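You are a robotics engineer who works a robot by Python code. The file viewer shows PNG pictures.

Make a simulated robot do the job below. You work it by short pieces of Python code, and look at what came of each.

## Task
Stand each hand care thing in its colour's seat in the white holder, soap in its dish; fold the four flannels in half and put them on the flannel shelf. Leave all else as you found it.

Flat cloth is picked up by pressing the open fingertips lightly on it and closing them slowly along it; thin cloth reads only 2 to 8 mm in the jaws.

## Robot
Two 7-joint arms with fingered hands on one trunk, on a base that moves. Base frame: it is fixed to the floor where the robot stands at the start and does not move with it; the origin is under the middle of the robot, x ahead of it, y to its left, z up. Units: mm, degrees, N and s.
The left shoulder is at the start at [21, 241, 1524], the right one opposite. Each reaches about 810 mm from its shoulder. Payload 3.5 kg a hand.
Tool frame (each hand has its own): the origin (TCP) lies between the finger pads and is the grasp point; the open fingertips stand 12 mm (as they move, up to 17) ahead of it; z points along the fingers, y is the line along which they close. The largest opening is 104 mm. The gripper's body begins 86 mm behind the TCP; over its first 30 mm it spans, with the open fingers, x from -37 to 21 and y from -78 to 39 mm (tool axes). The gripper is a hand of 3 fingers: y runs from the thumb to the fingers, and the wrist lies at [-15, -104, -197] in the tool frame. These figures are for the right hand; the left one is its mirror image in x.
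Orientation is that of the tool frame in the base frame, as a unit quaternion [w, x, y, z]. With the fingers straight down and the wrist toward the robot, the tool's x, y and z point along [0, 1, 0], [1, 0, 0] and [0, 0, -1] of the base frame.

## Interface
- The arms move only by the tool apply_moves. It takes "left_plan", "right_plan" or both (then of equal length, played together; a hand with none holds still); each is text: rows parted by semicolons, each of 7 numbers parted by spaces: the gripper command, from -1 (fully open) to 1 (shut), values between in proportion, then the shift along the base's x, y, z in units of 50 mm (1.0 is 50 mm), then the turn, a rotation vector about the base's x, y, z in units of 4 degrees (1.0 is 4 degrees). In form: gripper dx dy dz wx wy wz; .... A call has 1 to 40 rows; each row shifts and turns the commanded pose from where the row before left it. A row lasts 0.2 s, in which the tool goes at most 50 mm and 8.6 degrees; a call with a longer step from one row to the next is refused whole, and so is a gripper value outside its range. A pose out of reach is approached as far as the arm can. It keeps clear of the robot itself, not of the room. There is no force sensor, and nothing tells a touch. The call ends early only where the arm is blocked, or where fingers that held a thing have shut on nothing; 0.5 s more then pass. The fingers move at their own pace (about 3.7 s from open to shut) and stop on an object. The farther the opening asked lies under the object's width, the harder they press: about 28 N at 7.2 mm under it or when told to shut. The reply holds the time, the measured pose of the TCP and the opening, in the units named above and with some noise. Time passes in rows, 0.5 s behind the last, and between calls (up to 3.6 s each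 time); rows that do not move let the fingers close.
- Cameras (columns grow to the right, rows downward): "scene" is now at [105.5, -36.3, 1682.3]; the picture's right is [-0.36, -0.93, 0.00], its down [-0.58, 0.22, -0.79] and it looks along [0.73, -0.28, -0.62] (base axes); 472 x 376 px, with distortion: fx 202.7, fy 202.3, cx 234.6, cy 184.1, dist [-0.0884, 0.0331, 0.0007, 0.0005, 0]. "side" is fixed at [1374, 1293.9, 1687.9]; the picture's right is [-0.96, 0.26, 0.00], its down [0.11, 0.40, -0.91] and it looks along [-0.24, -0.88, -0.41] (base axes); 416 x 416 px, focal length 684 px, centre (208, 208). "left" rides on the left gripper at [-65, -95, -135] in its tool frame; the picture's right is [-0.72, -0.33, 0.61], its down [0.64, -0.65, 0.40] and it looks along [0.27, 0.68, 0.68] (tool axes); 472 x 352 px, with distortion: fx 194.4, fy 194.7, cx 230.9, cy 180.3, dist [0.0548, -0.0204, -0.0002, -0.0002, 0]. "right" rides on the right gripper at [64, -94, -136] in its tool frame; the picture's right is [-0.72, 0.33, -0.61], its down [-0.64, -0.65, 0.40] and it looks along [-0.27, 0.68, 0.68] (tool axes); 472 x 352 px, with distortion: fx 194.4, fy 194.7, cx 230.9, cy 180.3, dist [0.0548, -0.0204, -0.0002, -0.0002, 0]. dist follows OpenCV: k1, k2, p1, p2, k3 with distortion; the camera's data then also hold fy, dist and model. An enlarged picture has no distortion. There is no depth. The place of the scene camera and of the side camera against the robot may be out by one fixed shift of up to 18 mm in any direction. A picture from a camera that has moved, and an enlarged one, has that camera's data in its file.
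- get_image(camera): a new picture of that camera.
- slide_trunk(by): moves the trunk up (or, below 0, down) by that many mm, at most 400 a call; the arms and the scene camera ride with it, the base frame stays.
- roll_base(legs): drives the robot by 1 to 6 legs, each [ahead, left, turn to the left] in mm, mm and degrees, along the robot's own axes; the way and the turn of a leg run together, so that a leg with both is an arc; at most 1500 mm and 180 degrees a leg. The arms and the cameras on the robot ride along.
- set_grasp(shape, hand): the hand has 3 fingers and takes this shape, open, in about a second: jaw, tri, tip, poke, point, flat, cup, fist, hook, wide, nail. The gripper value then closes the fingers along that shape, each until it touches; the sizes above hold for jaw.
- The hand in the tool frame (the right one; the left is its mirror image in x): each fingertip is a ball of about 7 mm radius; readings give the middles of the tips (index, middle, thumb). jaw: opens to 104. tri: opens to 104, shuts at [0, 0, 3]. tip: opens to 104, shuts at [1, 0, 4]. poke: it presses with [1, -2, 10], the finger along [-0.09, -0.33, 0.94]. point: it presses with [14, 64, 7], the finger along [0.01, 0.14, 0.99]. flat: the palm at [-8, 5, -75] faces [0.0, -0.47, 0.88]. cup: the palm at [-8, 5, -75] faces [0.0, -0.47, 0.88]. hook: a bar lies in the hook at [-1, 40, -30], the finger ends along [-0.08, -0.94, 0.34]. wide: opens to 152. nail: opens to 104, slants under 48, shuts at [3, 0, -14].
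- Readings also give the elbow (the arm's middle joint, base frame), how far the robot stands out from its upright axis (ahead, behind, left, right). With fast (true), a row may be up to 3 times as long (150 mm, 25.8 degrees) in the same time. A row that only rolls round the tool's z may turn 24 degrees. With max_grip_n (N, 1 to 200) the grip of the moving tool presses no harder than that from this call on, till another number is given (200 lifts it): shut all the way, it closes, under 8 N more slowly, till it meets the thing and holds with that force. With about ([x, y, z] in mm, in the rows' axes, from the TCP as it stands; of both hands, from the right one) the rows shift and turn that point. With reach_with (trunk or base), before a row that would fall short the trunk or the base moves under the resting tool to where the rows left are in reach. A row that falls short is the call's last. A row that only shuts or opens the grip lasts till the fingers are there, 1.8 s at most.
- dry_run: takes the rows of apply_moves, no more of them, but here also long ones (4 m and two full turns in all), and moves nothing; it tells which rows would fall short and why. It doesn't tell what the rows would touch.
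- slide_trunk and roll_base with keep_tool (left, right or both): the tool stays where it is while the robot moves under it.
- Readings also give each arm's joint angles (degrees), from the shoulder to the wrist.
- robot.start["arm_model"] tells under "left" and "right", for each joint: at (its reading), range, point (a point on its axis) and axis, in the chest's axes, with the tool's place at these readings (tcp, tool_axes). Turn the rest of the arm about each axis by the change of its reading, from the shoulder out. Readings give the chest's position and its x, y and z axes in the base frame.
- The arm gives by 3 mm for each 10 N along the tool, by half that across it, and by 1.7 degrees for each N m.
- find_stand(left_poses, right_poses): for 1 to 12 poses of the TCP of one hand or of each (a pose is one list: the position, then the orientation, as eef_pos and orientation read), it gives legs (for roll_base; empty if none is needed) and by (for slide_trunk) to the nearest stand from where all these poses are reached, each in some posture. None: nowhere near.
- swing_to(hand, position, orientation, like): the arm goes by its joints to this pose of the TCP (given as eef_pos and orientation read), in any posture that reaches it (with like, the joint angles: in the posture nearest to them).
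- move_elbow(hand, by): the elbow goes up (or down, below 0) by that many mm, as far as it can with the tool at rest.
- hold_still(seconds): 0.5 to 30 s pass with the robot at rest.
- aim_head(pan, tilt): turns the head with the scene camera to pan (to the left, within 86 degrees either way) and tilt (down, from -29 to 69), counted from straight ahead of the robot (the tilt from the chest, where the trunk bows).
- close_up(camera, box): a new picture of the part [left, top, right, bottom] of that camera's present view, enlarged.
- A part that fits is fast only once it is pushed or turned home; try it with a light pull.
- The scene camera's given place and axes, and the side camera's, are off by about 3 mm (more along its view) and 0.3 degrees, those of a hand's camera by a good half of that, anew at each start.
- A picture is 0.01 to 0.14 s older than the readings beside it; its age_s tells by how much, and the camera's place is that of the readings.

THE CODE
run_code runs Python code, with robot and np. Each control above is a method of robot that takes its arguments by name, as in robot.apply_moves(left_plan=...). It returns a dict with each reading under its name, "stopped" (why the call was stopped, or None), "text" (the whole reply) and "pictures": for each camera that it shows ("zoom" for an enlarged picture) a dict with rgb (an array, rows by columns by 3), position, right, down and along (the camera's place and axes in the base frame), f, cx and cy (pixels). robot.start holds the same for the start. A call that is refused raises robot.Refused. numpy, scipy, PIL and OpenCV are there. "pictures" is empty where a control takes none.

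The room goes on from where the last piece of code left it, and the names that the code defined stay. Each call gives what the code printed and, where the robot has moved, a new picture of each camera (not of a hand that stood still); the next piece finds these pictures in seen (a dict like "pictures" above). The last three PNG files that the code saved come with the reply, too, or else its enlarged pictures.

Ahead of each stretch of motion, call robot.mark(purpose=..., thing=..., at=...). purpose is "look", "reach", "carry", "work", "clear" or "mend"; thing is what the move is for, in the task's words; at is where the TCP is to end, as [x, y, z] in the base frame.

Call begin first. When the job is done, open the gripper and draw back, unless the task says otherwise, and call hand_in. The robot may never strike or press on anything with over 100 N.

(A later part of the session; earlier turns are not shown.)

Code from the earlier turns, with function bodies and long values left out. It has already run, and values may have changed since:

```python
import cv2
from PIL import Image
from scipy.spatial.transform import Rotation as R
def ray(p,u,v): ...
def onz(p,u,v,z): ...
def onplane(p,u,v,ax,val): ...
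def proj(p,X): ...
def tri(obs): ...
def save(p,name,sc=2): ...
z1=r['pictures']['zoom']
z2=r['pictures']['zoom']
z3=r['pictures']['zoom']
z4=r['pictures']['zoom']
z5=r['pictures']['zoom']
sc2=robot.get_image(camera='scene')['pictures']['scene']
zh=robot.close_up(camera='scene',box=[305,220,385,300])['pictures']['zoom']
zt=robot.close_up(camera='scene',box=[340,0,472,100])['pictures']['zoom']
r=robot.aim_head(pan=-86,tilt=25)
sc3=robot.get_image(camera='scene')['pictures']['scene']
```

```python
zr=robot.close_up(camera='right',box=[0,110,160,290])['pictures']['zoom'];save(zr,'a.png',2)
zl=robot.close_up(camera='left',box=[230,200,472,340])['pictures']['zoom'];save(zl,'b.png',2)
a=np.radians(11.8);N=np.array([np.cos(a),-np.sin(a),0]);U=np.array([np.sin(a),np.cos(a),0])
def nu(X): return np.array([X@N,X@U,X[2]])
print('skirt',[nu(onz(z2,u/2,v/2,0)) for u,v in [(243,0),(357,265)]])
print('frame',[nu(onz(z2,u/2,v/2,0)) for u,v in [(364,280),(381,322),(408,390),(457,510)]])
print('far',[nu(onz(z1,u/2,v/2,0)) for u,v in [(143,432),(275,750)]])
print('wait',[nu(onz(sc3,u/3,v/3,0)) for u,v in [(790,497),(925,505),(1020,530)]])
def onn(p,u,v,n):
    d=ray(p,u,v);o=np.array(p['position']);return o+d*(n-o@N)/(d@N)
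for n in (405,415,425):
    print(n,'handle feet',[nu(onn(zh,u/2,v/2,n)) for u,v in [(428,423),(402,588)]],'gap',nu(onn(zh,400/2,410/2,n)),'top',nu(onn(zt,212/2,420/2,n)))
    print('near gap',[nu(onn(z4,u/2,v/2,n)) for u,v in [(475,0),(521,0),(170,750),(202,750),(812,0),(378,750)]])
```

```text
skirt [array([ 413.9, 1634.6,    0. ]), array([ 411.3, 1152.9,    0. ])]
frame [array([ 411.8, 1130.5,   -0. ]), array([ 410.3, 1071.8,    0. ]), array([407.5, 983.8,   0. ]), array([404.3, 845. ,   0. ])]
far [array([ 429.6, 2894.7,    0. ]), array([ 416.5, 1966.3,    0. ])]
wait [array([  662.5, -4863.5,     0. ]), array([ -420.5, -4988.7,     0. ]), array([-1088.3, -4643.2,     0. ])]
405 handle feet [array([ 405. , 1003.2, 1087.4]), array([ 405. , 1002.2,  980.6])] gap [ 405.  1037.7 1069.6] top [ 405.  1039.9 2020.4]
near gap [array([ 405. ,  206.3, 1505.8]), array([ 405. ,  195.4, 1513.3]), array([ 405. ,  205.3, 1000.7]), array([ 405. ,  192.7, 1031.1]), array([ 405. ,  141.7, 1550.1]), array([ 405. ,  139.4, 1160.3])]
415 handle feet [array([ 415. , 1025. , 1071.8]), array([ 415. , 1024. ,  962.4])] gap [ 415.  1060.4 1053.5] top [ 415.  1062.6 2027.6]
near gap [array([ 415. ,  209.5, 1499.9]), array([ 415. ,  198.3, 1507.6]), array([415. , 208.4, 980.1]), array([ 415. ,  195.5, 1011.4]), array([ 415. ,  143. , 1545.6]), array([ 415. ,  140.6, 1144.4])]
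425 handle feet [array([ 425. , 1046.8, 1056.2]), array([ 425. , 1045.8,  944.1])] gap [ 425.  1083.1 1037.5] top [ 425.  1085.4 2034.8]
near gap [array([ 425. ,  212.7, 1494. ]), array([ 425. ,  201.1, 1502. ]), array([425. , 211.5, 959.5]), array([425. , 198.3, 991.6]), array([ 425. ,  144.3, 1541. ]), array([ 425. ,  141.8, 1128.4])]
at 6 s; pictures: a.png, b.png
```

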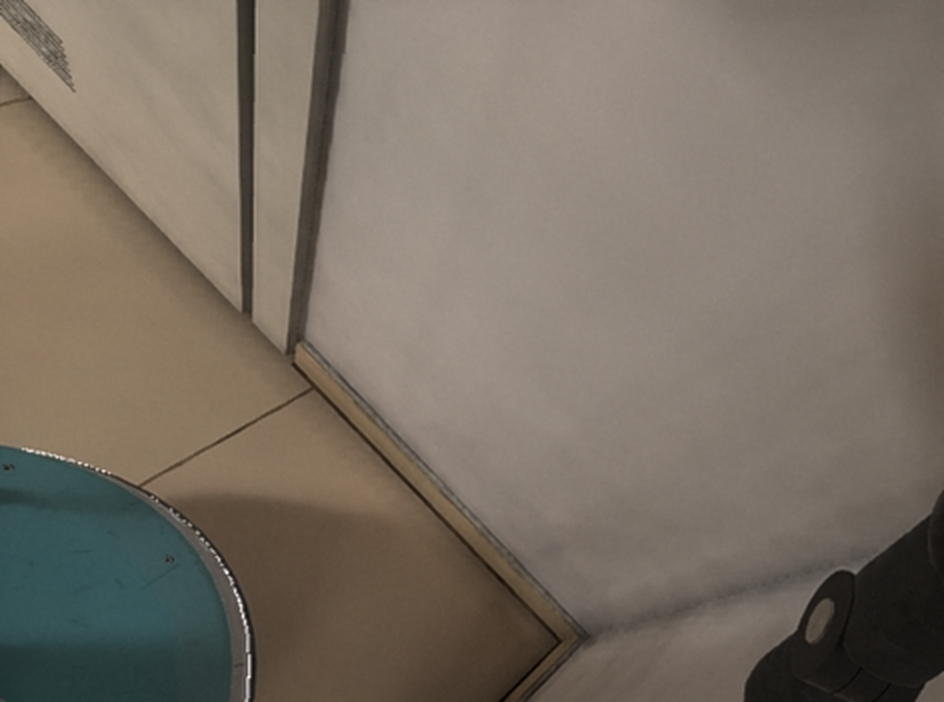

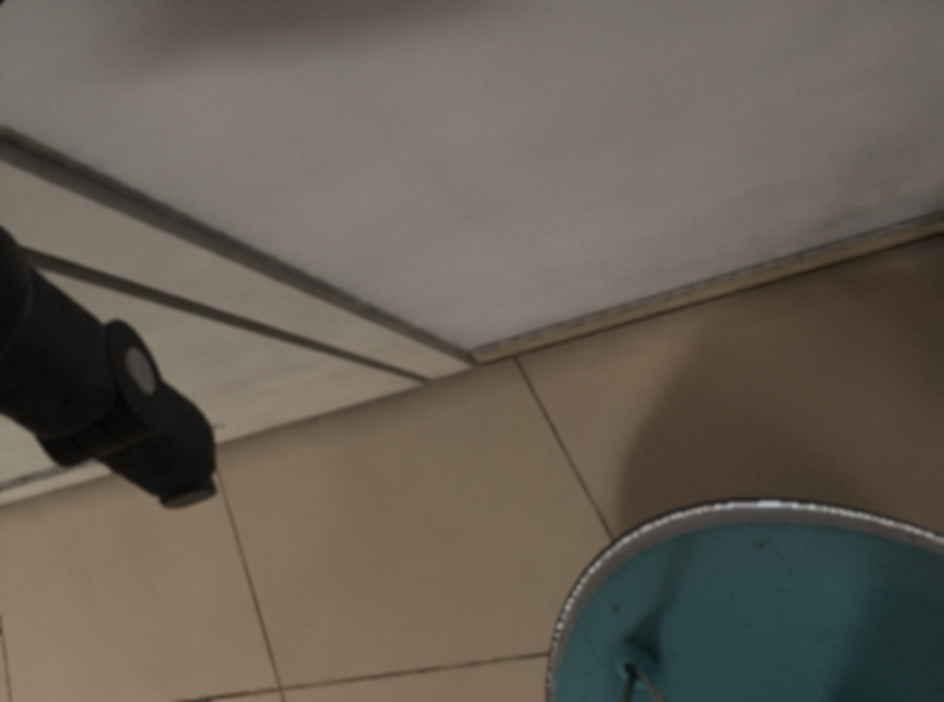

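```python
print('right cam',[nu(onz(zr,u/2,v/2,0)) for u,v in [(287,354),(252,322),(241,313),(28,98),(292,365),(555,641)]])
print('left cam',[nu(onz(zl,u/2,v/2,0)) for u,v in [(472,366),(430,380),(220,444),(0,506),(482,364),(940,236)]])
print('base rim',[nu(onz(zr,u/2,v/2,z)) for z in (200,300) for u,v in [(0,447),(140,484),(220,560),(257,680)]])
import inspect
print([m for m in dir(robot) if not m.startswith('_')])
for m in ['apply_moves','roll_base','dry_run','find_stand','swing_to','slide_trunk','set_grasp','move_elbow']:
    try: print(m,inspect.signature(getattr(robot,m)),(getattr(robot,m).__doc__ or '')[:300])
    except Exception as e: print(m,e)
r=robot.dry_run(right_plan="-1 0 0 0 0 0 0")
print(r)
```

```text
right cam [array([424.5, 153.5,   0. ]), array([422.1, 207.3,   0. ]), array([420.6, 222.9,   0. ]), array([420.9, 553.4,   0. ]), array([420.2, 138.8,  -0. ]), array([ 411.7, -331.7,    0. ])]
left cam [array([416.2, 154. ,   0. ]), array([414.6, 211.1,   0. ]), array([412.8, 534.8,   0. ]), array([417.7, 970.5,   0. ]), array([415.1, 141.5,   0. ]), array([ 407.5, -334.3,    0. ])]
base rim [array([190.4, 141.6, 200. ]), array([233.3,  57.8, 200. ]), array([233.3, -36.3, 200. ]), array([ 193.4, -140.6,  200. ]), array([187.7, 109.2, 300. ]), array([226.2,  34. , 300. ]), array([226.3, -50.5, 300. ]), array([ 190.4, -144.1,  300. ])]
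['Refused', 'start']
apply_moves (**given) 
roll_base (**given) 
dry_run (**given) 
find_stand (**given) 
swing_to (**given) 
slide_trunk (**given) 
set_grasp (**given) 
move_elbow (**given) 
{'stopped': None, 'text': 'every row is in reach\nright fingertips at the last pose, as now bent (base frame): [[278.0, -262.0, 1040.0], [279.0, -279.0, 1039.0], [161.0, -268.0, 1040.0]]', 'every row is in reach': '', 'right fingertips at the last pose, as now bent (base frame)': [[278.0, -262.0, 1040.0], [279.0, -279.0, 1039.0], [161.0, -268.0, 1040.0]], 'pictures': {}}
at 6 s; pictures: scene, side
```

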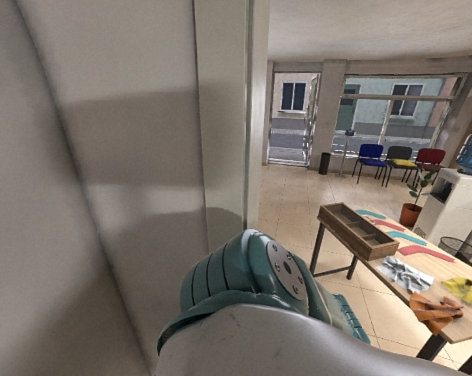

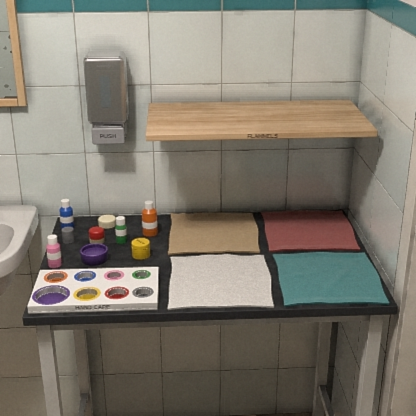

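```python
AM=robot.start['arm_model']
from scipy.optimize import least_squares
def fk_local(h,q):
    m=AM[h];Rm=np.eye(3);t=np.zeros(3);pts=[];axs=[]
    for i in range(7):
        p=np.array(m['point'][i]);ax=np.array(m['axis'][i]);ax=ax/np.linalg.norm(ax)
        pts.append(Rm@p+t);axs.append(Rm@ax)
        Ri=R.from_rotvec(ax*np.radians(q[i]-m['at'][i])).as_matrix()
        t=Rm@(p-Ri@p)+t;Rm=Rm@Ri
    T=np.array(m['tool_axes']).T
    u_,_,v_=np.linalg.svd(T);T=u_@v_
    return Rm@np.array(m['tcp'])+t,Rm@T,np.array(pts),np.array(axs)
def chest_at(n,u,hd,z,lean=0,fw=4):
    # hd: heading in room frame (deg from N)
    yaw=np.radians(hd)-a
    Rz=R.from_rotvec([0,0,yaw]).as_matrix()
    return N*n+U*u+np.array([0,0,z])+Rz@np.array([fw,0,0]),Rz@R.from_rotvec([0,np.radians(lean),0]).as_matrix()
def fk(h,q,ch):
    p,Rm,pts,axs=fk_local(h,q);c,C=ch
    return C@p+c,C@Rm,pts@C.T+c
def ik(h,P,Rt,ch,q0,w=0.02):
    c,C=ch;Pl=C.T@(P-c);Rl=C.T@Rt
    rg=np.array(AM[h]['range']);q0=np.clip(np.array(q0,float),rg[:,0]+3.1,rg[:,1]-3.1)
    def f(q):
        p,Rm,_,_=fk_local(h,q)
        return np.r_[p-Pl,np.degrees(R.from_matrix(Rm@Rl.T).as_rotvec())*4,w*(q-q0)]
    def J(q):
        p,Rm,pts,axs=fk_local(h,q)
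        return np.vstack([np.cross(axs,p-pts).T*np.pi/180,axs.T*4,w*np.eye(7)])
    s=least_squares(f,q0,jac=J,bounds=(rg[:,0]+3,rg[:,1]-3),max_nfev=60)
    e=f(s.x);return s.x,np.linalg.norm(e[:3]),np.linalg.norm(e[3:6])/4
def W(n,u,z): return N*n+U*u+np.array([0,0,z])
def Wd(v): return N*v[0]+U*v[1]+np.array([0,0,v[2]])
def frame(zdir,ydir):
    z=Wd(zdir);z=z/np.linalg.norm(z);y=Wd(ydir);y=y-z*(y@z);y/=np.linalg.norm(y)
    return np.array([np.cross(y,z),y,z]).T
def q2R(q): return R.from_quat([q[1],q[2],q[3],q[0]]).as_matrix()
def R2q(M):
    q=R.from_matrix(M).as_quat();return [float(q[3]),float(q[0]),float(q[1]),float(q[2])]
p,Rm,pts=fk('right',robot.start['right_joint angles'],(np.array(robot.start['chest position']),np.array(robot.start['chest axes']).T))
print(p,np.linalg.norm(pts[3]-pts[1]),np.linalg.norm(pts[5]-pts[3]),Rm.T@(pts[5]-p))
HG=np.array([417.,215.])
def door_pose(th,psi,rb=810,off=45,depth=15,z=1017):
    t=np.radians(th);s=np.radians(psi)
    bar=HG+rb*np.array([-np.sin(t),np.cos(t)])+off*np.array([-np.cos(t),-np.sin(t)])
    zd=np.array([np.cos(s),np.sin(s),0]);yd=np.array([np.sin(s),-np.cos(s),0])
    Rt=frame(zd,yd)
    return W(bar[0],bar[1],z)+Rt[:,2]*depth,Rt
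def test(stand,ths,psis,q0,z=1330):
    ch=chest_at(*stand,z);q=q0
    print('stand',stand,'rho',np.linalg.norm(np.array(stand[:2])-HG))
    for th,ps in zip(ths,psis):
        P,Rt=door_pose(th,ps);q,e,er=ik('right',P,Rt,ch,q)
        _,_,pts=fk('right',q,ch)
        print(th,ps,q,round(e,1),round(er,1),'elbow',nu(pts[3]),'rho',round(np.linalg.norm(nu(pts[3])[:2]-HG)),'wrist',nu(pts[5]))
    return q
q=test((-80,1400,-30),[0,10,20,30,35],[-15,-15,-15,-15,-15],[20,30,0,90,0,0,0])
q=test((-280,1150,-70),[30,35,45,55,65,70],[-15,-15,-5,5,15,20],q)
```

```text
[ 220.5 -268.  1042.9] 302.93985064480546 279.8646286373341 [ -15.1 -104.4 -197.3]
stand (-80, 1400, -30) rho 1285.0035019407535
0 -15 [ 13.5 -20.   -9.9  65.4  64.7  39.5  10.9] 0.0 0.0 elbow [ -45.  1226.5 1062.6] rho 1112 wrist [ 222.9 1173.  1001.9]
10 -15 [-12.5 -14.5  -7.   98.9  70.2  26.5   4.7] 0.0 0.0 elbow [-170.3 1265.7 1039.7] rho 1204 wrist [  83.  1152.9 1001.9]
20 -15 [-30.5  -2.    0.9 115.4  75.   20.9  14.6] 0.0 0.0 elbow [-285.3 1252.7 1055.7] rho 1253 wrist [ -51.4 1108.8 1001.9]
30 -15 [-45.9  18.3  11.1 116.2  72.6  26.8  42.3] 0.0 0.0 elbow [-389.6 1185.7 1111.8] rho 1262 wrist [-176.  1042.  1001.9]
35 -15 [-53.   28.5  15.9 110.7  69.7  32.5  58.6] 0.0 0.0 elbow [-421.3 1145.1 1150.9] rho 1252 wrist [-233.5 1000.8 1001.9]
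stand (-280, 1150, -70) rho 1166.2049562576897
30 -15 [-23.5 -20.  -39.8  87.3  38.6  22.2  22.7] 0.0 0.0 elbow [-415.5 1171.3 1067.1] rho 1268 wrist [-176.  1042.  1001.9]
35 -15 [-24.4 -13.1 -33.9  98.2  41.8  13.8  25. ] 0.0 0.0 elbow [-452.6 1166.3 1056. ] rho 1289 wrist [-233.5 1000.8 1001.9]
45 -5 [-12.3  14.2 -26.8 106.4  56.3   1.7  40.5] 0.0 0.0 elbow [-568.3 1059.7 1035.7] rho 1298 wrist [-360.1  875.9 1001.9]
55 5 [  0.2  11.6   1.3  88.6 102.8 -39.6  -1.5] 0.0 0.0 elbow [-545.4  996.3 1034.9] rho 1240 wrist [-463.   730.9 1001.9]
65 15 [ 40.   19.8   5.   25.1 110.4 -71.1 -23.1] 0.1 0.0 elbow [-526.2  818.  1131.6] rho 1119 wrist [-539.2  570.3 1001.9]
70 20 [ 51.   22.8   2.8  11.4 107.1 -70.7 -24.8] 35.8 8.7 elbow [-528.9  785.2 1177.7] rho 1104 wrist [-557.5  545.  1036.9]
at 6 s; pictures: none, as the robot has not moved
```

```python
ST={}
def upd(r):
    for k,v in r.items():
        if k not in('pictures','text'): ST[k]=v
    if r.get('stopped'): print('STOPPED:',r['stopped'])
    return r
upd(robot.start)
def stand():
    x,y,h=ST['robot x, y, heading'];p=nu(np.array([x,y,0]));return np.array([p[0],p[1],h+np.degrees(a)])
def leg(s0,s1):
    t=np.radians(s1[2]-s0[2]);h=np.radians(s0[2]);d=np.array(s1[:2],float)-np.array(s0[:2],float)
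    d=np.array([[np.cos(h),np.sin(h)],[-np.sin(h),np.cos(h)]])@d
    if abs(t)>1e-4:
        V=np.array([[np.sin(t),-(1-np.cos(t))],[1-np.cos(t),np.sin(t)]])/t;d=np.linalg.solve(V,d)
    return [round(float(d[0]),1),round(float(d[1]),1),round(float(np.degrees(t)),2)]
def drive(*targets,**kw):
    s=stand();legs=[]
    for t in targets: legs.append(leg(s,t));s=t
    print('legs',legs)
    r=upd(robot.roll_base(legs=legs,**kw));print('stand',stand());return r
def pos(h): return np.array(ST[h+'_eef_pos'],float)
def ori(h): return q2R(ST[h+'_orientation'])
def chest(): return np.array(ST['chest position'],float),np.array(ST['chest axes'],float).T
def status():
    print('t',ST['time_s'],'stand',stand(),'chest',nu(chest()[0]),'lean',round(np.degrees(np.arcsin(-chest()[1][2,0])),1),'out',ST['stands out'],'trunk',ST['trunk travel left (down, up)'])
    for h in('left','right'):
        M=ori(h)
        print(h,nu(pos(h)),'z',np.round(nu(M[:,2])*100),'y',np.round(nu(M[:,1])*100),'open',ST[h+'_opening'],'q',ST[h+'_joint angles'],'elbow',nu(np.array(ST[h+'_elbow'],float)))
robot.mark(purpose="reach",thing="washroom door handle",at=[float(x) for x in W(-93,1054,1042)])
r=drive((-110,1400,-35))
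status()
```

```text
legs [[-399.0, 1385.6, -46.6]]
stand [-120.8 1376.2  -34.1]
t 13.4 stand [-120.8 1376.2  -34.1] chest [-121.7 1373.2 1524.4] lean 0.2 out [420.0, 240.0, 320.0, 410.0] trunk [-618.0, 136.0]
left [ 157.5 1170.4 1143.3] z [   0.    0. -100.] y [ 83. -56.   0.] open 103.5 q [26.0, 8.5, -66.5, 112.1, -7.0, -99.8, 65.4] elbow [ 158. 1498. 1257.]
right [ -91.3 1029.  1042.2] z [   0.    0. -100.] y [ 83. -56.   0.] open 103.5 q [-43.0, 20.5, -2.2, 128.9, 1.6, -47.8, 19.5] elbow [-441.5 1174.5 1299. ]
at 13 s; pictures: scene, right, left, side
```

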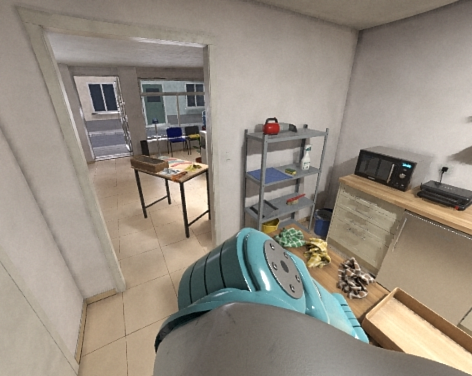

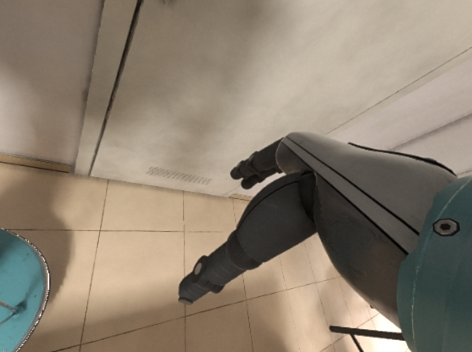

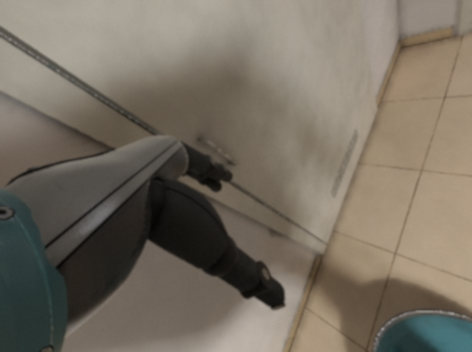

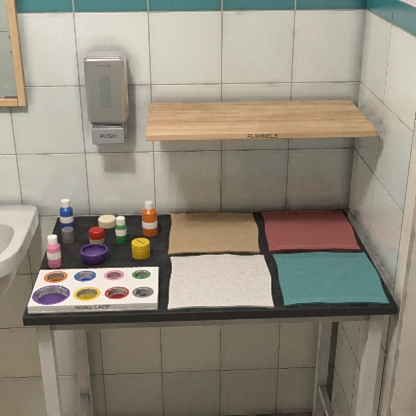

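```python
sc4=seen['scene'];lc1=seen['left'];rc1=seen['right']
print('grey cloth',[ (nu(X),e) for X,e in [tri([(sc2,220/3,865/3),(sc4,354,276)])]])
print('yellow cloth',[ (nu(X),e) for X,e in [tri([(sc2,100/3,975/3),(sc4,317,251)])]])
print('table foot',nu(onz(rc1,332,329,0)))
zl1=robot.close_up(camera='left',box=[175,115,265,195])['pictures']['zoom'];save(zl1,'b.png',2)
robot.mark(purpose="look",thing="washroom door handle",at=[float(x) for x in pos('right')])
r=upd(robot.aim_head(pan=-12,tilt=42))
sc5=robot.get_image(camera='scene')['pictures']['scene']
c=proj(sc5,W(372,1025,1017));print(c)
zh2=robot.close_up(camera='scene',box=[int(c[0]-40),int(c[1]-32),int(c[0]+40),int(c[1]+32)])['pictures']['zoom'];save(zh2,'a.png',2)
```

```text
grey cloth [(array([-1116.6,   946. ,   797.8]), [np.float64(4.2005250581925235), np.float64(4.200525058192455)])]
yellow cloth [(array([-1089.7,   709.9,   803.5]), [np.float64(3.409191491818198), np.float64(3.409191491818266)])]
table foot [-690.6 -833.1    0. ]
[206.9 225.2]
at 15 s; pictures: scene, side, b.png, a.png
```

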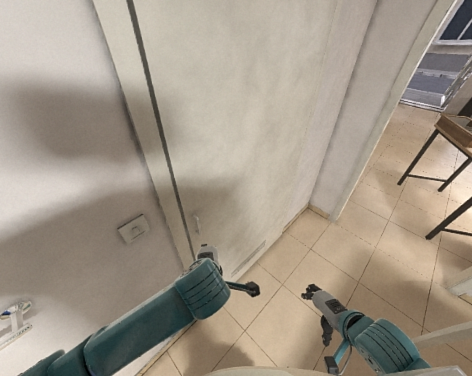

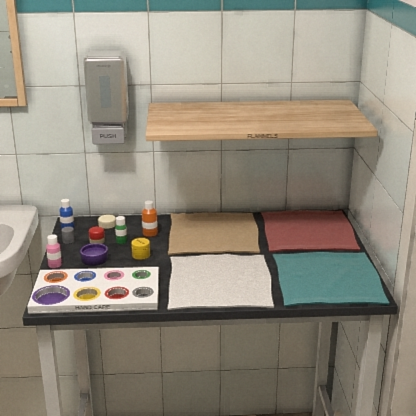

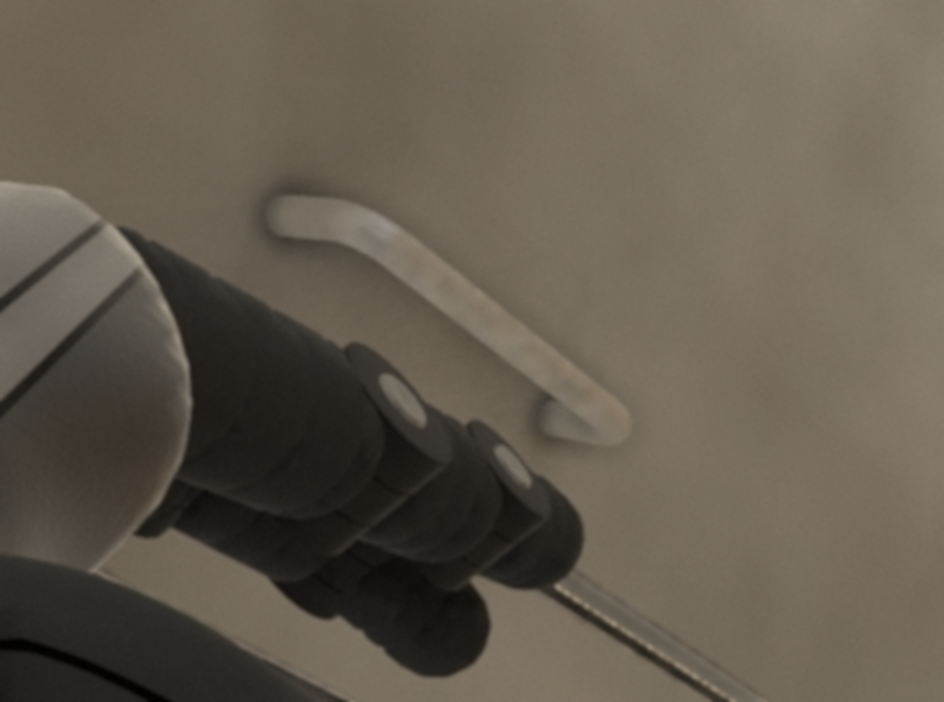

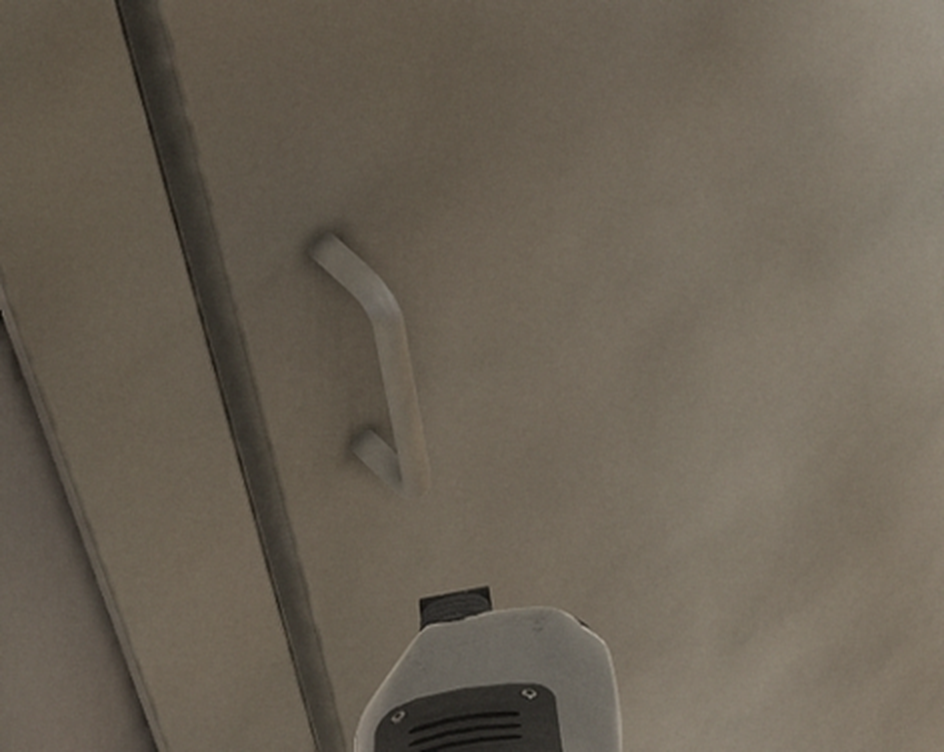

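```python
def T(*obs,s=2):
    X,e=tri([(p,u/s,v/s) for p,u,v in obs]);return nu(X),np.round(e,1)
print('top foot',T((zh,428,423),(zh2,324,249),(zl1,283,216)))
print('bot foot',T((zh,402,588),(zh2,366,444),(zl1,556,418)))
print('top foot',T((zh2,324,249),(zl1,283,216)),T((zh,428,423),(zh2,324,249)))
print('bot foot',T((zh2,366,444),(zl1,556,418)),T((zh,402,588),(zh2,366,444)))
print('top bend',T((zh,364,424),(zh2,381,303),(zl1,368,226)))
print('bot bend',T((zh,345,578),(zh2,413,480),(zl1,612,424)))
for n in (415,420,425): print(n,[nu(onn(zh2,u/2,v/2,n)) for u,v in [(118,0),(165,0),(316,750),(345,750),(0,320)]])
print([nu(onz(sc5,u,v,0)) for u,v in [(289,229),(240,280),(308,208)]])
print([nu(onz(rc1,u,v,0)) for u,v in [(76,173),(89,176),(250,200)]])
print([nu(onz(lc1,u,v,0)) for u,v in [(324,253),(328,243),(378,108)]])
zs=robot.close_up(camera='scene',box=[105,200,165,255])['pictures']['zoom']
```

```text
top foot (array([ 425.8, 1047.2, 1058.1]), array([2.1, 0.5, 2.6]))
bot foot (array([ 426.2, 1047. ,  944.8]), array([1.6, 0.7, 2.2]))
top foot (array([ 420.9, 1049.9, 1063.8]), array([0.2, 0.2])) (array([ 425.6, 1046.9, 1056.6]), array([0.7, 0.7]))
bot foot (array([ 420.2, 1049.9,  952.9]), array([0.2, 0.2])) (array([ 425.8, 1046.9,  943.4]), array([0.4, 0.4]))
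top bend (array([ 393.3, 1047. , 1055. ]), array([3.8, 1.7, 2.2]))
bot bend (array([ 396.2, 1047.1,  949.6]), array([4.2, 1.2, 3.1]))
415 [array([ 415. , 1098.6, 1220. ]), array([ 415. , 1085.2, 1210.4]), array([ 415. , 1102.8,  805.1]), array([ 415. , 1091.1,  789.1]), array([ 415. , 1159.2, 1132.6])]
420 [array([ 420. , 1096.5, 1215. ]), array([ 420. , 1082.8, 1205.4]), array([ 420. , 1100.7,  795.6]), array([ 420. , 1088.8,  779.5]), array([ 420. , 1157.6, 1126.7])]
425 [array([ 425. , 1094.3, 1210.1]), array([ 425. , 1080.5, 1200.3]), array([ 425. , 1098.5,  786.2]), array([ 425. , 1086.5,  769.8]), array([ 425. , 1156.1, 1120.8])]
[array([388.9,  65. ,   0. ]), array([398.4, 774.9,   0. ]), array([ 388.9, -319.4,    0. ])]
[array([ 439.2, 1140.3,    0. ]), array([ 432.8, 1085.6,    0. ]), array([ 425.6, -112.9,    0. ])]
[array([ 426.2, 1143.3,    0. ]), array([ 423.4, 1081.3,    0. ]), array([416.3, 150.5,   0. ])]
at 15 s; pictures: 031_zoom.png
```

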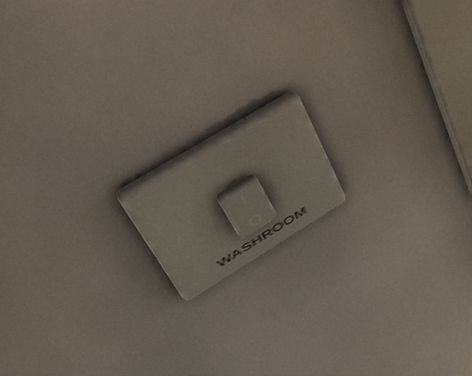

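```python
from scipy.spatial.transform import Slerp
from math import comb
GR={'left':-1.0,'right':-1.0}
def gcmd(mm,mx=104.): return float(np.clip(1-2*mm/mx,-1,1))
def rslerp(R0,R1,t):
    v=R.from_matrix(R1@R0.T).as_rotvec();return R.from_rotvec(v*t).as_matrix()@R0
def bezier(pts,t):
    k=len(pts)-1;return sum(comb(k,i)*t**i*(1-t)**(k-i)*np.array(p,float) for i,p in enumerate(pts))
def sample(fn,v=40,w=7.5,ein=True,eout=True,nmin=1):
    # fn(t)->(P,R,g); returns list of poses with steps <= v mm, w deg, eased at ends
    ts=np.linspace(0,1,201);ps=[fn(t) for t in ts]
    d=[max(np.linalg.norm(ps[i+1][0]-ps[i][0])/v,np.degrees(R.from_matrix(ps[i+1][1]@ps[i][1].T).magnitude())/w,1e-6) for i in range(200)]
    s=np.r_[0,np.cumsum(d)];L=s[-1];n=max(nmin,1)
    while True:
        wt=np.ones(n)
        if n>=3:
            if ein: wt[0]=.55
            if eout: wt[-1]=.4;wt[-2]=min(wt[-2],.8)
        if wt.sum()>=L-1e-6:break
        n+=1
    c=np.cumsum(wt)/wt.sum()*L
    return [fn(float(np.interp(x,s,ts))) for x in c]
class Path:
    def __init__(s,h,P=None,Rm=None,g=None):
        s.h=h;s.P0=pos(h) if P is None else np.array(P,float);s.R0=ori(h) if Rm is None else Rm;s.g0=GR[h] if g is None else g;s.L=[]
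    @property
    def end(s): return s.L[-1] if s.L else (s.P0,s.R0,s.g0)
    def to(s,P=None,Rm=None,g=None,via=(),v=40,w=7.5,ein=True,eout=True,rt=(0,1),gt=(0,0.0),nmin=1,Rvia=None):
        P0,R0,g0=s.end;P=P0 if P is None else np.array(P,float);Rm=R0 if Rm is None else Rm;g=g0 if g is None else g
        pts=[P0,*via,P]
        def fn(t):
            tr=np.clip((t-rt[0])/(rt[1]-rt[0]),0,1)
            if Rvia is None: Rr=rslerp(R0,Rm,tr)
            else: Rr=rslerp(rslerp(R0,Rvia,tr),rslerp(Rvia,Rm,tr),tr)
            gg=g0+(g-g0)*(np.clip((t-gt[0])/(gt[1]-gt[0]),0,1) if gt[1]>gt[0] else float(t>gt[0]))
            return bezier(pts,t),Rr,gg
        s.L+=sample(fn,v,w,ein,eout,nmin);return s
    def fn(s,f,**k): s.L+=sample(f,**k);return s
    def wait(s,n,g=None):
        P,Rm,g0=s.end;s.L+=[(P,Rm,g0 if g is None else g)]*n;return s
    def rows(s):
        out=[];P0,R0=s.P0,s.R0
        for P,Rm,g in s.L:
            d=(P-P0)/50;w=np.degrees(R.from_matrix(Rm@R0.T).as_rotvec())/4
            out.append(' '.join('%.4f'%x for x in [g,*d,*w]));P0,R0=P,Rm
        return out
def plans(*ps):
    n=max(len(p.L) for p in ps)
    for p in ps:
        if len(p.L)<n:p.wait(n-len(p.L))
    return {p.h:p.rows() for p in ps},n
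def dry(*ps):
    rw,n=plans(*ps)
    if n>40:
        print('(>40 rows: thinning)');qs=[]
        k=int(np.ceil(n/40))
        for p in ps:
            q=Path(p.h,p.P0,p.R0,p.g0);q.L=p.L[k-1::k]+([p.L[-1]] if n%k else []);qs.append(q)
        rw,n=plans(*qs)
    r=robot.dry_run(**{h+'_plan':';'.join(x) for h,x in rw.items()});print(n,'rows:',r['text']);return r
CMD={}
def run(*ps,**kw):
    rw,n=plans(*ps)
    for i in range(0,n,40):
        r=upd(robot.apply_moves(**{h+'_plan':';'.join(x[i:i+40]) for h,x in rw.items()},**kw))
        if r.get('stopped'):break
    for p in ps:
        GR[p.h]=p.end[2];CMD[p.h]=p.end
        print(p.h,n,'rows; at',nu(pos(p.h)),'err',nu(pos(p.h)-p.end[0]),'rot err %.1f'%np.degrees(R.from_matrix(ori(p.h)@p.end[1].T).magnitude()),'open',ST[p.h+'_opening'])
    return r
def sim(p,ch=None,q=None,every=3):
    ch=ch or chest();q=ST[p.h+'_joint angles'] if q is None else q
    for i,(P,Rm,g) in enumerate(p.L):
        q,e,er=ik(p.h,P,Rm,ch,q)
        if i%every==0 or i==len(p.L)-1 or e>2:
            pts=fk(p.h,q,ch)[2];print(i,nu(P),np.round(q),'e %.0f %.0f'%(e,er),'elb',np.round(nu(pts[3])),'wr',np.round(nu(pts[5])))
    return q
def mark(purpose,thing,P): robot.mark(purpose=purpose,thing=thing,at=[round(float(x),1) for x in P])
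def body(f,l,z):
    s=stand();h=np.radians(s[2]);return W(s[0]+f*np.cos(h)-l*np.sin(h),s[1]+f*np.sin(h)+l*np.cos(h),z)
mark("reach","washroom door handle",W(390,1049,1005))
r=upd(robot.slide_trunk(by=-200));status()
```

```text
t 18.3 stand [-120.7 1376.5  -34.1] chest [-106.9 1364.9 1324.4] lean 3.0 out [420.0, 240.0, 330.0, 390.0] trunk [-418.0, 336.0]
left [ 157.6 1171.6  944.4] z [   0.    0. -100.] y [ 83. -56.   0.] open 103.5 q [26.8, 8.5, -67.5, 114.9, -9.2, -101.8, 65.6] elbow [ 163.9 1494.1 1051. ]
right [ -91.1 1030.3  843. ] z [   0.   -0. -100.] y [ 83. -56.   0.] open 103.5 q [-44.2, 16.6, 0.4, 130.4, 2.8, -45.8, 14.5] elbow [-432.8 1191.7 1106. ]
at 18 s; pictures: scene, right, left, side
```

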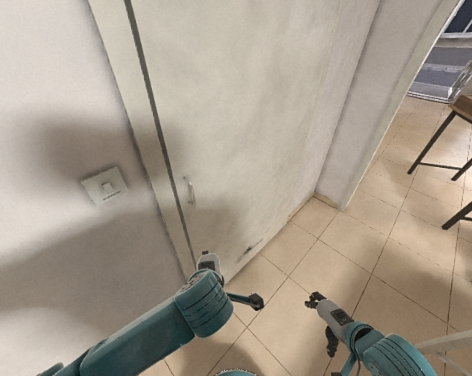

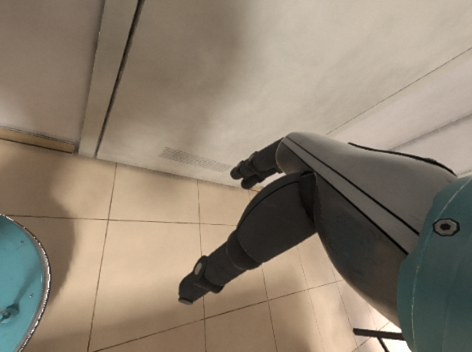

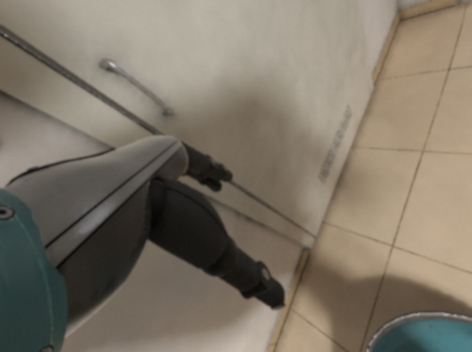

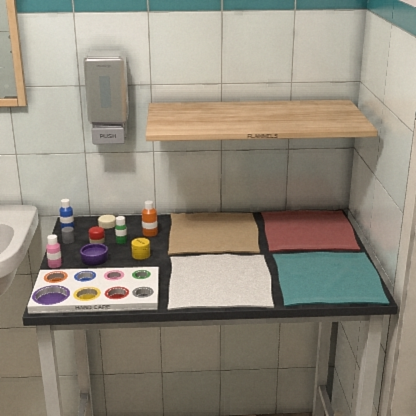

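```python
zl2=robot.close_up(camera='left',box=[90,45,190,130])['pictures']['zoom'];save(zl2,'b.png',2)
HG=np.array([420.,222.])
DP=lambda th,ps,depth=8: door_pose(th,ps,rb=827,off=34,depth=depth,z=1005)
P,Rt=DP(0,0,-70)
pr=Path('right').to(P,Rt,g=gcmd(45),via=[W(100,1049,1005)],rt=(0,.85))
pl=Path('left').to(body(170,270,830),via=[body(330,250,900)],v=28)
print(len(pr.L),len(pl.L));q=sim(pr);sim(pl)
dry(pr,pl)
p2=Path('right',P,Rt).to(*DP(0,0)).fn(lambda t:(*DP(42*t,-10*min(1,2*t)),1))
sim(p2,q=q)
```

```text
17 15
0 [ -78.4 1031.6  853.6] [-44.  16.   1. 132.   5. -46.  16.] e 0 0 elb [-431. 1192. 1104.] wr [-183. 1075. 1046.]
3 [  -8.1 1037.5  904.9] [-39.  11.   2. 134.  13. -42.  23.] e 0 0 elb [-406. 1207. 1086.] wr [-161. 1073. 1065.]
6 [  63.8 1042.2  945.7] [-34.   1.  -0. 131.  17. -34.  29.] e 0 0 elb [-359. 1237. 1064.] wr [-125. 1083. 1059.]
9 [ 137.3 1045.6  975.9] [-27. -10.  -3. 122.  20. -21.  33.] e 0 0 elb [-297. 1268. 1052.] wr [ -70. 1105. 1036.]
12 [ 212.5 1047.9  995.4] [-18. -19.  -6. 106.  24.  -2.  37.] e 0 0 elb [-228. 1281. 1048.] wr [   7. 1135. 1004.]
15 [ 300.5 1049.  1004.8] [ -1. -20. -12.  84.  53.  17.  17.] e 0 0 elb [-158. 1241. 1041.] wr [ 103. 1153.  990.]
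16 [ 316. 1049. 1005.] [  2. -20. -13.  81.  55.  19.  16.] e 0 0 elb [-145. 1232. 1042.] wr [ 119. 1153.  990.]
0 [ 165.3 1184.7  941.8] [  26.   11.  -67.  117.   -9. -101.   65.] e 0 0 elb [ 170. 1508. 1051.] wr [  87. 1256. 1139.]
3 [ 201.7 1258.2  925.5] [ 21.  27. -63. 127.  -6. -94.  66.] e 0 0 elb [ 191. 1594. 1061.] wr [ 124. 1329. 1123.]
6 [ 225.  1335.5  904.3] [ 13.  45. -61. 133.  -5. -83.  70.] e 0 0 elb [ 200. 1682. 1097.] wr [ 147. 1407. 1102.]
9 [ 225.2 1414.   876.5] [  3.  60. -60. 134. -11. -69.  79.] e 0 0 elb [ 196. 1750. 1150.] wr [ 147. 1485. 1074.]
12 [ 192.7 1482.8  843.5] [ -9.  68. -63. 132. -28. -61.  94.] e 0 0 elb [ 182. 1784. 1185.] wr [ 115. 1554. 1041.]
14 [ 171.4 1504.8  830. ] [-13.  68. -65. 129. -35. -60.  99.] e 0 0 elb [ 173. 1791. 1188.] wr [  93. 1576. 1027.]
17 rows: right hand would fall short: row 15 (row 15: joint 7 at its end (1 is at the shoulder); short by 29.0 mm and 4.0 degrees; the last pose is in reach with the trunk moved by 50.0 mm; with reach_with the robot looks for a place from which the rows are in reach)
left fingertips at the last pose, as now bent (base frame): [[512.0, 1392.0, 826.0], [524.0, 1403.0, 825.0], [434.0, 1480.0, 827.0]]
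right fingertips at the last pose, as now bent (base frame): [[515.0, 904.0, 1010.0], [516.0, 903.0, 993.0], [538.0, 1019.0, 1004.0]]
0 [ 355. 1049. 1005.] [ 11. -20. -15.  70.  58.  24.  16.] e 0 0 elb [-110. 1210. 1049.] wr [ 158. 1153.  990.]
3 [ 334.5 1044.1 1005. ] [  7. -19. -16.  75.  62.  25.  13.] e 0 0 elb [-127. 1215. 1043.] wr [ 141. 1155.  990.]
6 [ 220.9 1022.6 1005. ] [-12. -14. -14.  98.  64.  20.  10.] e 0 0 elb [-222. 1247. 1035.] wr [  35. 1146.  990.]
9 [ 111.5  985.5 1005. ] [-26.  -4.  -9. 112.  66.  20.  17.] e 0 0 elb [-311. 1243. 1047.] wr [ -66. 1121.  990.]
12 [   8.1  933.9 1005. ] [-37.  13.  -2. 118.  68.  24.  34.] e 0 0 elb [-403. 1193. 1081.] wr [-168. 1071.  990.]
15 [ -87.2  868.5 1005. ] [-48.  31.   7. 113.  66.  34.  57.] e 0 0 elb [-466. 1125. 1142.] wr [-263. 1006.  990.]
18 [-150.8  812.4 1005. ] [-55.  42.  12. 104.  64.  41.  75.] e 0 0 elb [-483. 1079. 1183.] wr [-327.  950.  990.]
at 18 s; pictures: scene, side, b.png
```

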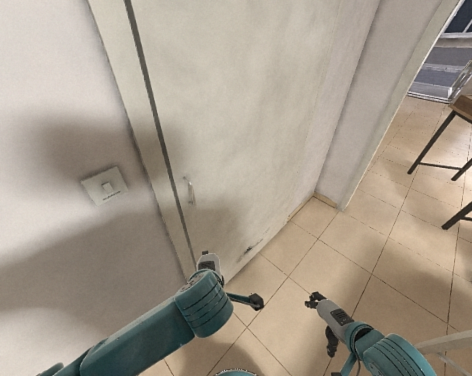

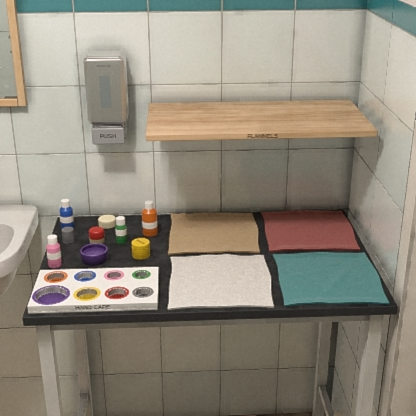

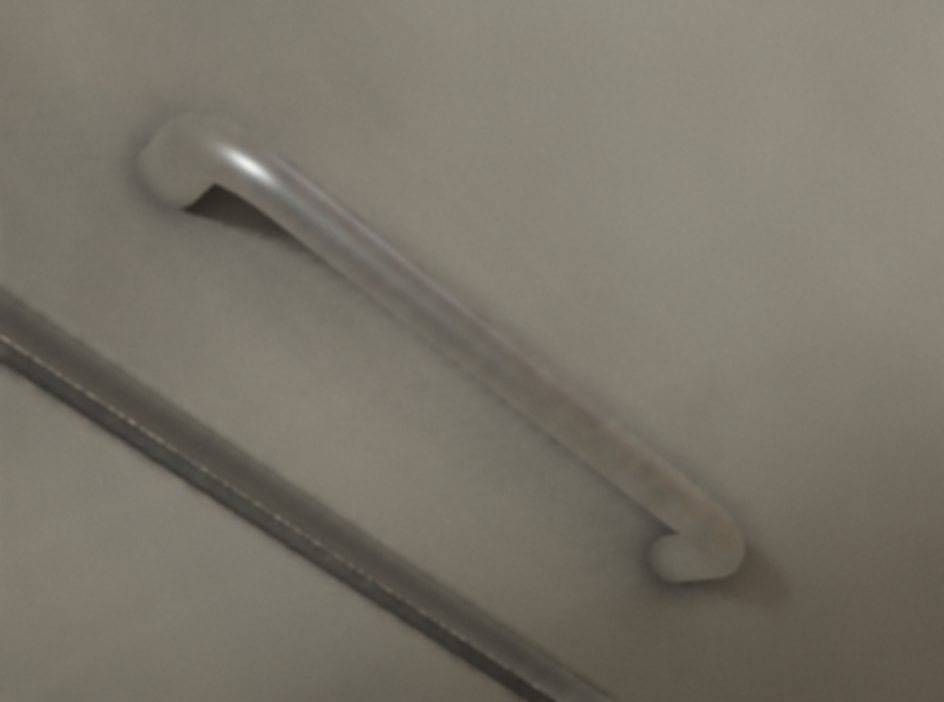

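```python
print('top foot',T((zh2,324,249),(zl1,283,216),(zl2,172,172)),T((zl1,283,216),(zl2,172,172)))
print('bot foot',T((zh2,366,444),(zl1,556,418),(zl2,674,557)),T((zl1,556,418),(zl2,674,557)))
def plane_line(p,a_,b_):
    n_=np.cross(ray(p,*a_),ray(p,*b_));return n_/np.linalg.norm(n_),np.array(p['position'])
def vbar(obs,z):
    A=[];b=[]
    for p,a_,b_ in obs:
        n_,o=plane_line(p,np.array(a_)/2,np.array(b_)/2);A.append(n_[:2]);b.append(n_@o-n_[2]*z)
    x=np.linalg.lstsq(np.array(A),np.array(b),rcond=None)[0];return nu(np.r_[x,z]),np.array(A)@x-b
print(vbar([(zh,(357,450),(345,555)),(zh2,(390,340),(410,460)),(zl2,(330,230),(680,500))],1005))
print(vbar([(zh2,(390,340),(410,460)),(zl2,(330,230),(680,500))],1005))
def DP(th,ps,depth=8,pitch=25):
    P,Rt=door_pose(th,ps,rb=827,off=34,depth=0,z=1003)
    Rt=Rt@R.from_rotvec([0,-np.radians(pitch),0]).as_matrix()
    return P+Rt[:,2]*depth,Rt
for pitch in (15,25,35):
    P,Rt=DP(0,0,-70,pitch);print(pitch,nu(Rt[:,2]*100))
    pr=Path('right').to(P,Rt,g=gcmd(45),via=[W(100,1049,1005)],rt=(0,.85))
    pr.to(*DP(0,0,8,pitch)).fn(lambda t:(*DP(42*t,-10*min(1,2*t),8,pitch),1))
    dry(pr,Path('left').to(body(170,270,830),via=[body(330,250,900)],v=28))
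```

```text
top foot (array([ 421.8, 1049. , 1062.9]), array([0.3, 0.8, 1. ])) (array([ 422.4, 1048.6, 1062.8]), array([0.9, 0.9]))
bot foot (array([ 419.9, 1049.8,  953.3]), array([0.4, 0. , 0.4])) (array([ 419.7, 1049.7,  953.4]), array([0.2, 0.2]))
(array([ 391.1, 1048.9, 1005. ]), array([-0.1, -0.5,  0.5]))
(array([ 395.3, 1046.9, 1005. ]), array([0., 0.]))
15 [ 96.6  -0.  -25.9]
35 rows: every row is in reach
left fingertips at the last pose, as now bent (base frame): [[512.0, 1392.0, 826.0], [524.0, 1403.0, 825.0], [434.0, 1480.0, 827.0]]
right fingertips at the last pose, as now bent (base frame): [[1.0, 770.0, 1005.0], [-2.0, 770.0, 989.0], [42.0, 879.0, 1000.0]]
25 [ 90.6  -0.  -42.3]
34 rows: every row is in reach
left fingertips at the last pose, as now bent (base frame): [[512.0, 1392.0, 826.0], [524.0, 1403.0, 825.0], [434.0, 1480.0, 827.0]]
right fingertips at the last pose, as now bent (base frame): [[1.0, 770.0, 1003.0], [-5.0, 771.0, 987.0], [42.0, 880.0, 998.0]]
35 [ 81.9  -0.  -57.4]
33 rows: every row is in reach
left fingertips at the last pose, as now bent (base frame): [[512.0, 1392.0, 826.0], [524.0, 1403.0, 825.0], [434.0, 1480.0, 827.0]]
right fingertips at the last pose, as now bent (base frame): [[1.0, 770.0, 1001.0], [-8.0, 772.0, 986.0], [40.0, 880.0, 997.0]]
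at 18 s; pictures: scene, side
```

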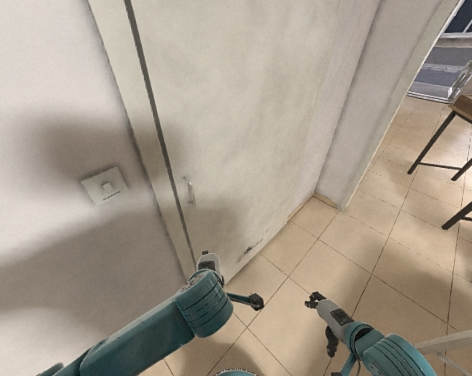

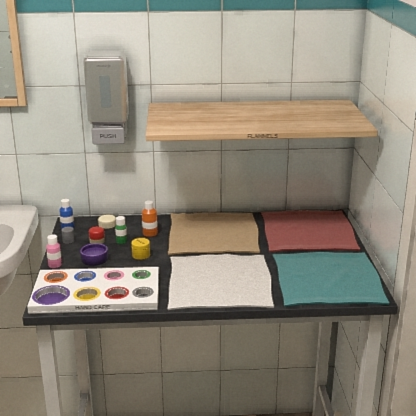

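```python
HG=np.array([421.,222.])
def DP(th,ps,depth=8,pitch=17):
    P,Rt=door_pose(th,ps,rb=827,off=30,depth=0,z=1006)
    Rt=Rt@R.from_rotvec([0,-np.radians(pitch),0]).as_matrix()
    return P+Rt[:,2]*depth,Rt
P,Rt=DP(0,0,-55)
pr=Path('right').to(P,Rt,g=gcmd(45),via=[W(100,1049,1010)],rt=(0.1,.85),v=36)
pl=Path('left').to(body(170,270,830),via=[body(330,250,900)],v=34)
mark("reach","washroom door handle",P)
run(pr,pl);status()
rc2=robot.get_image(camera='right')['pictures']['right']
c=proj(rc2,W(391,1049,1006));print(c)
zr2=robot.close_up(camera='right',box=[int(c[0]-80),int(c[1]-60),int(c[0]+80),int(c[1]+60)])['pictures']['zoom']
def overlay(p,pts,name,sc=2,lines=()):
    im=cv2.resize(np.array(p['rgb']).astype(np.uint8),None,fx=sc,fy=sc,interpolation=cv2.INTER_CUBIC)
    for X in pts:
        c=proj(p,X)*sc;cv2.drawMarker(im,(int(round(c[0])),int(round(c[1]))),(255,0,255),cv2.MARKER_CROSS,9,1)
    for L in lines:
        c=np.array([proj(p,X)*sc for X in L]);cv2.polylines(im,[np.round(c*16).astype(np.int32)],False,(0,255,0),1,cv2.LINE_AA,4)
    Image.fromarray(im).save(name)
overlay(zr2,[W(421,1049,1063),W(421,1049,953),W(391,1049,1040),W(391,1049,1006),W(391,1049,975)],'a.png')
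```

```text
right 17 rows; at [ 338.8 1048.9 1021.6] err [ 0.4 -0.1 -0.5] rot err 0.2 open 45.0
left 17 rows; at [ 171.6 1504.9  829.3] err [ 0.2  0.1 -0.7] rot err 0.0 open 103.5
t 23.2 stand [-120.7 1376.4  -34.1] chest [-106.6 1364.6 1323.9] lean 3.0 out [600.0, 240.0, 580.0, 300.0] trunk [-418.0, 336.0]
left [ 171.6 1504.9  829.3] z [   0.    0. -100.] y [ 83. -56.   0.] open 103.5 q [-16.2, 67.3, -62.0, 129.3, -35.2, -58.9, 98.0] elbow [ 167.8 1793.2 1186. ]
right [ 338.8 1048.9 1021.6] z [ 96.   0. -29.] y [   0. -100.   -0.] open 45.0 q [17.3, -1.4, -40.3, 89.8, -53.9, -51.3, 142.6] elbow [-131.2 1121.9 1037. ]
[193.  232.1]
at 23 s; pictures: scene, right, left, side, a.png
```

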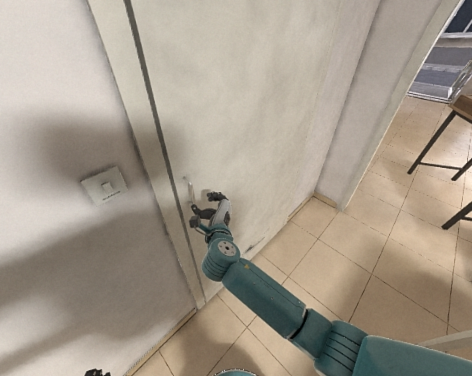

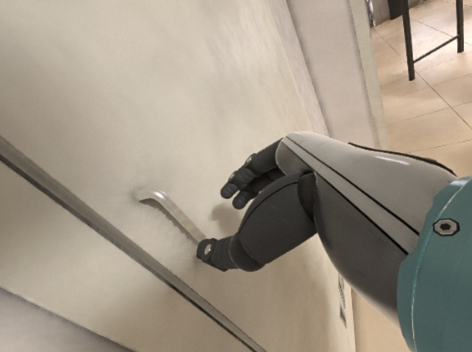

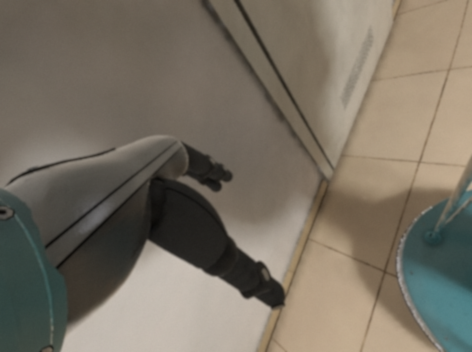

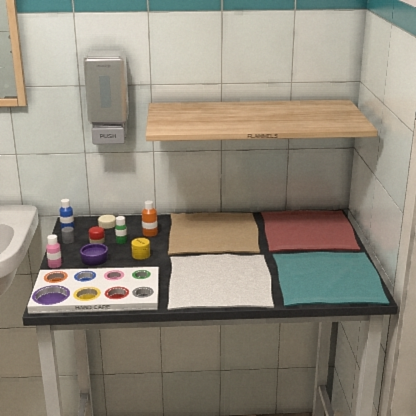

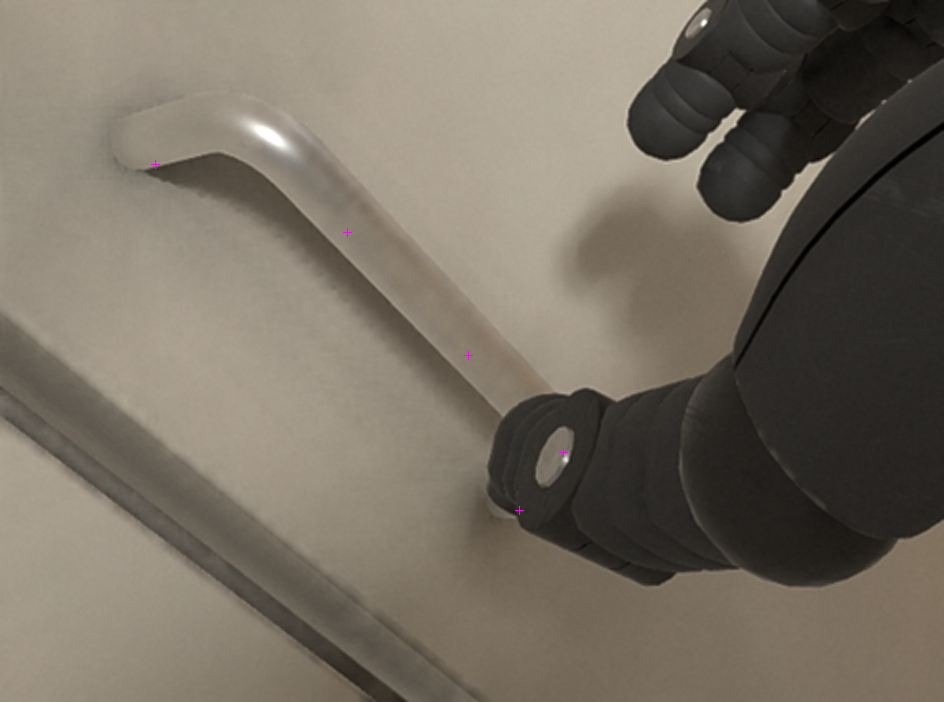

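```python
P,Rt=DP(0,0,9)
mark("reach","washroom door handle",P)
pr=Path('right').to(P,Rt,v=22).wait(1,g=1)
run(pr);print(ST['right_fingertips'])
if ST['right_opening']>25: run(Path('right',P,Rt).wait(1,g=1))
mark("work","washroom door",DP(3,0,9)[0])
pr=Path('right',P,Rt).fn(lambda t:(*DP(3*t,0,9),1),v=9)
run(pr);print(ST['right_fingertips'])
```

```text
right 6 rows; at [ 399.3 1046.8 1003.7] err [-0.3 -2.2  0.3] rot err 0.4 open 0.0
[[6.9, 4.6, 5.3], [-11.3, 6.2, 3.3], [-0.9, -8.1, 4.0]]
right 7 rows; at [ 356.7 1044.8 1003.3] err [ 0.3 -1.5 -0.1] rot err 0.4 open 0.0
[[5.4, 3.5, 3.4], [-9.7, 1.0, 1.9], [0.7, -5.4, 2.1]]
at 28 s; pictures: scene, right, side
```

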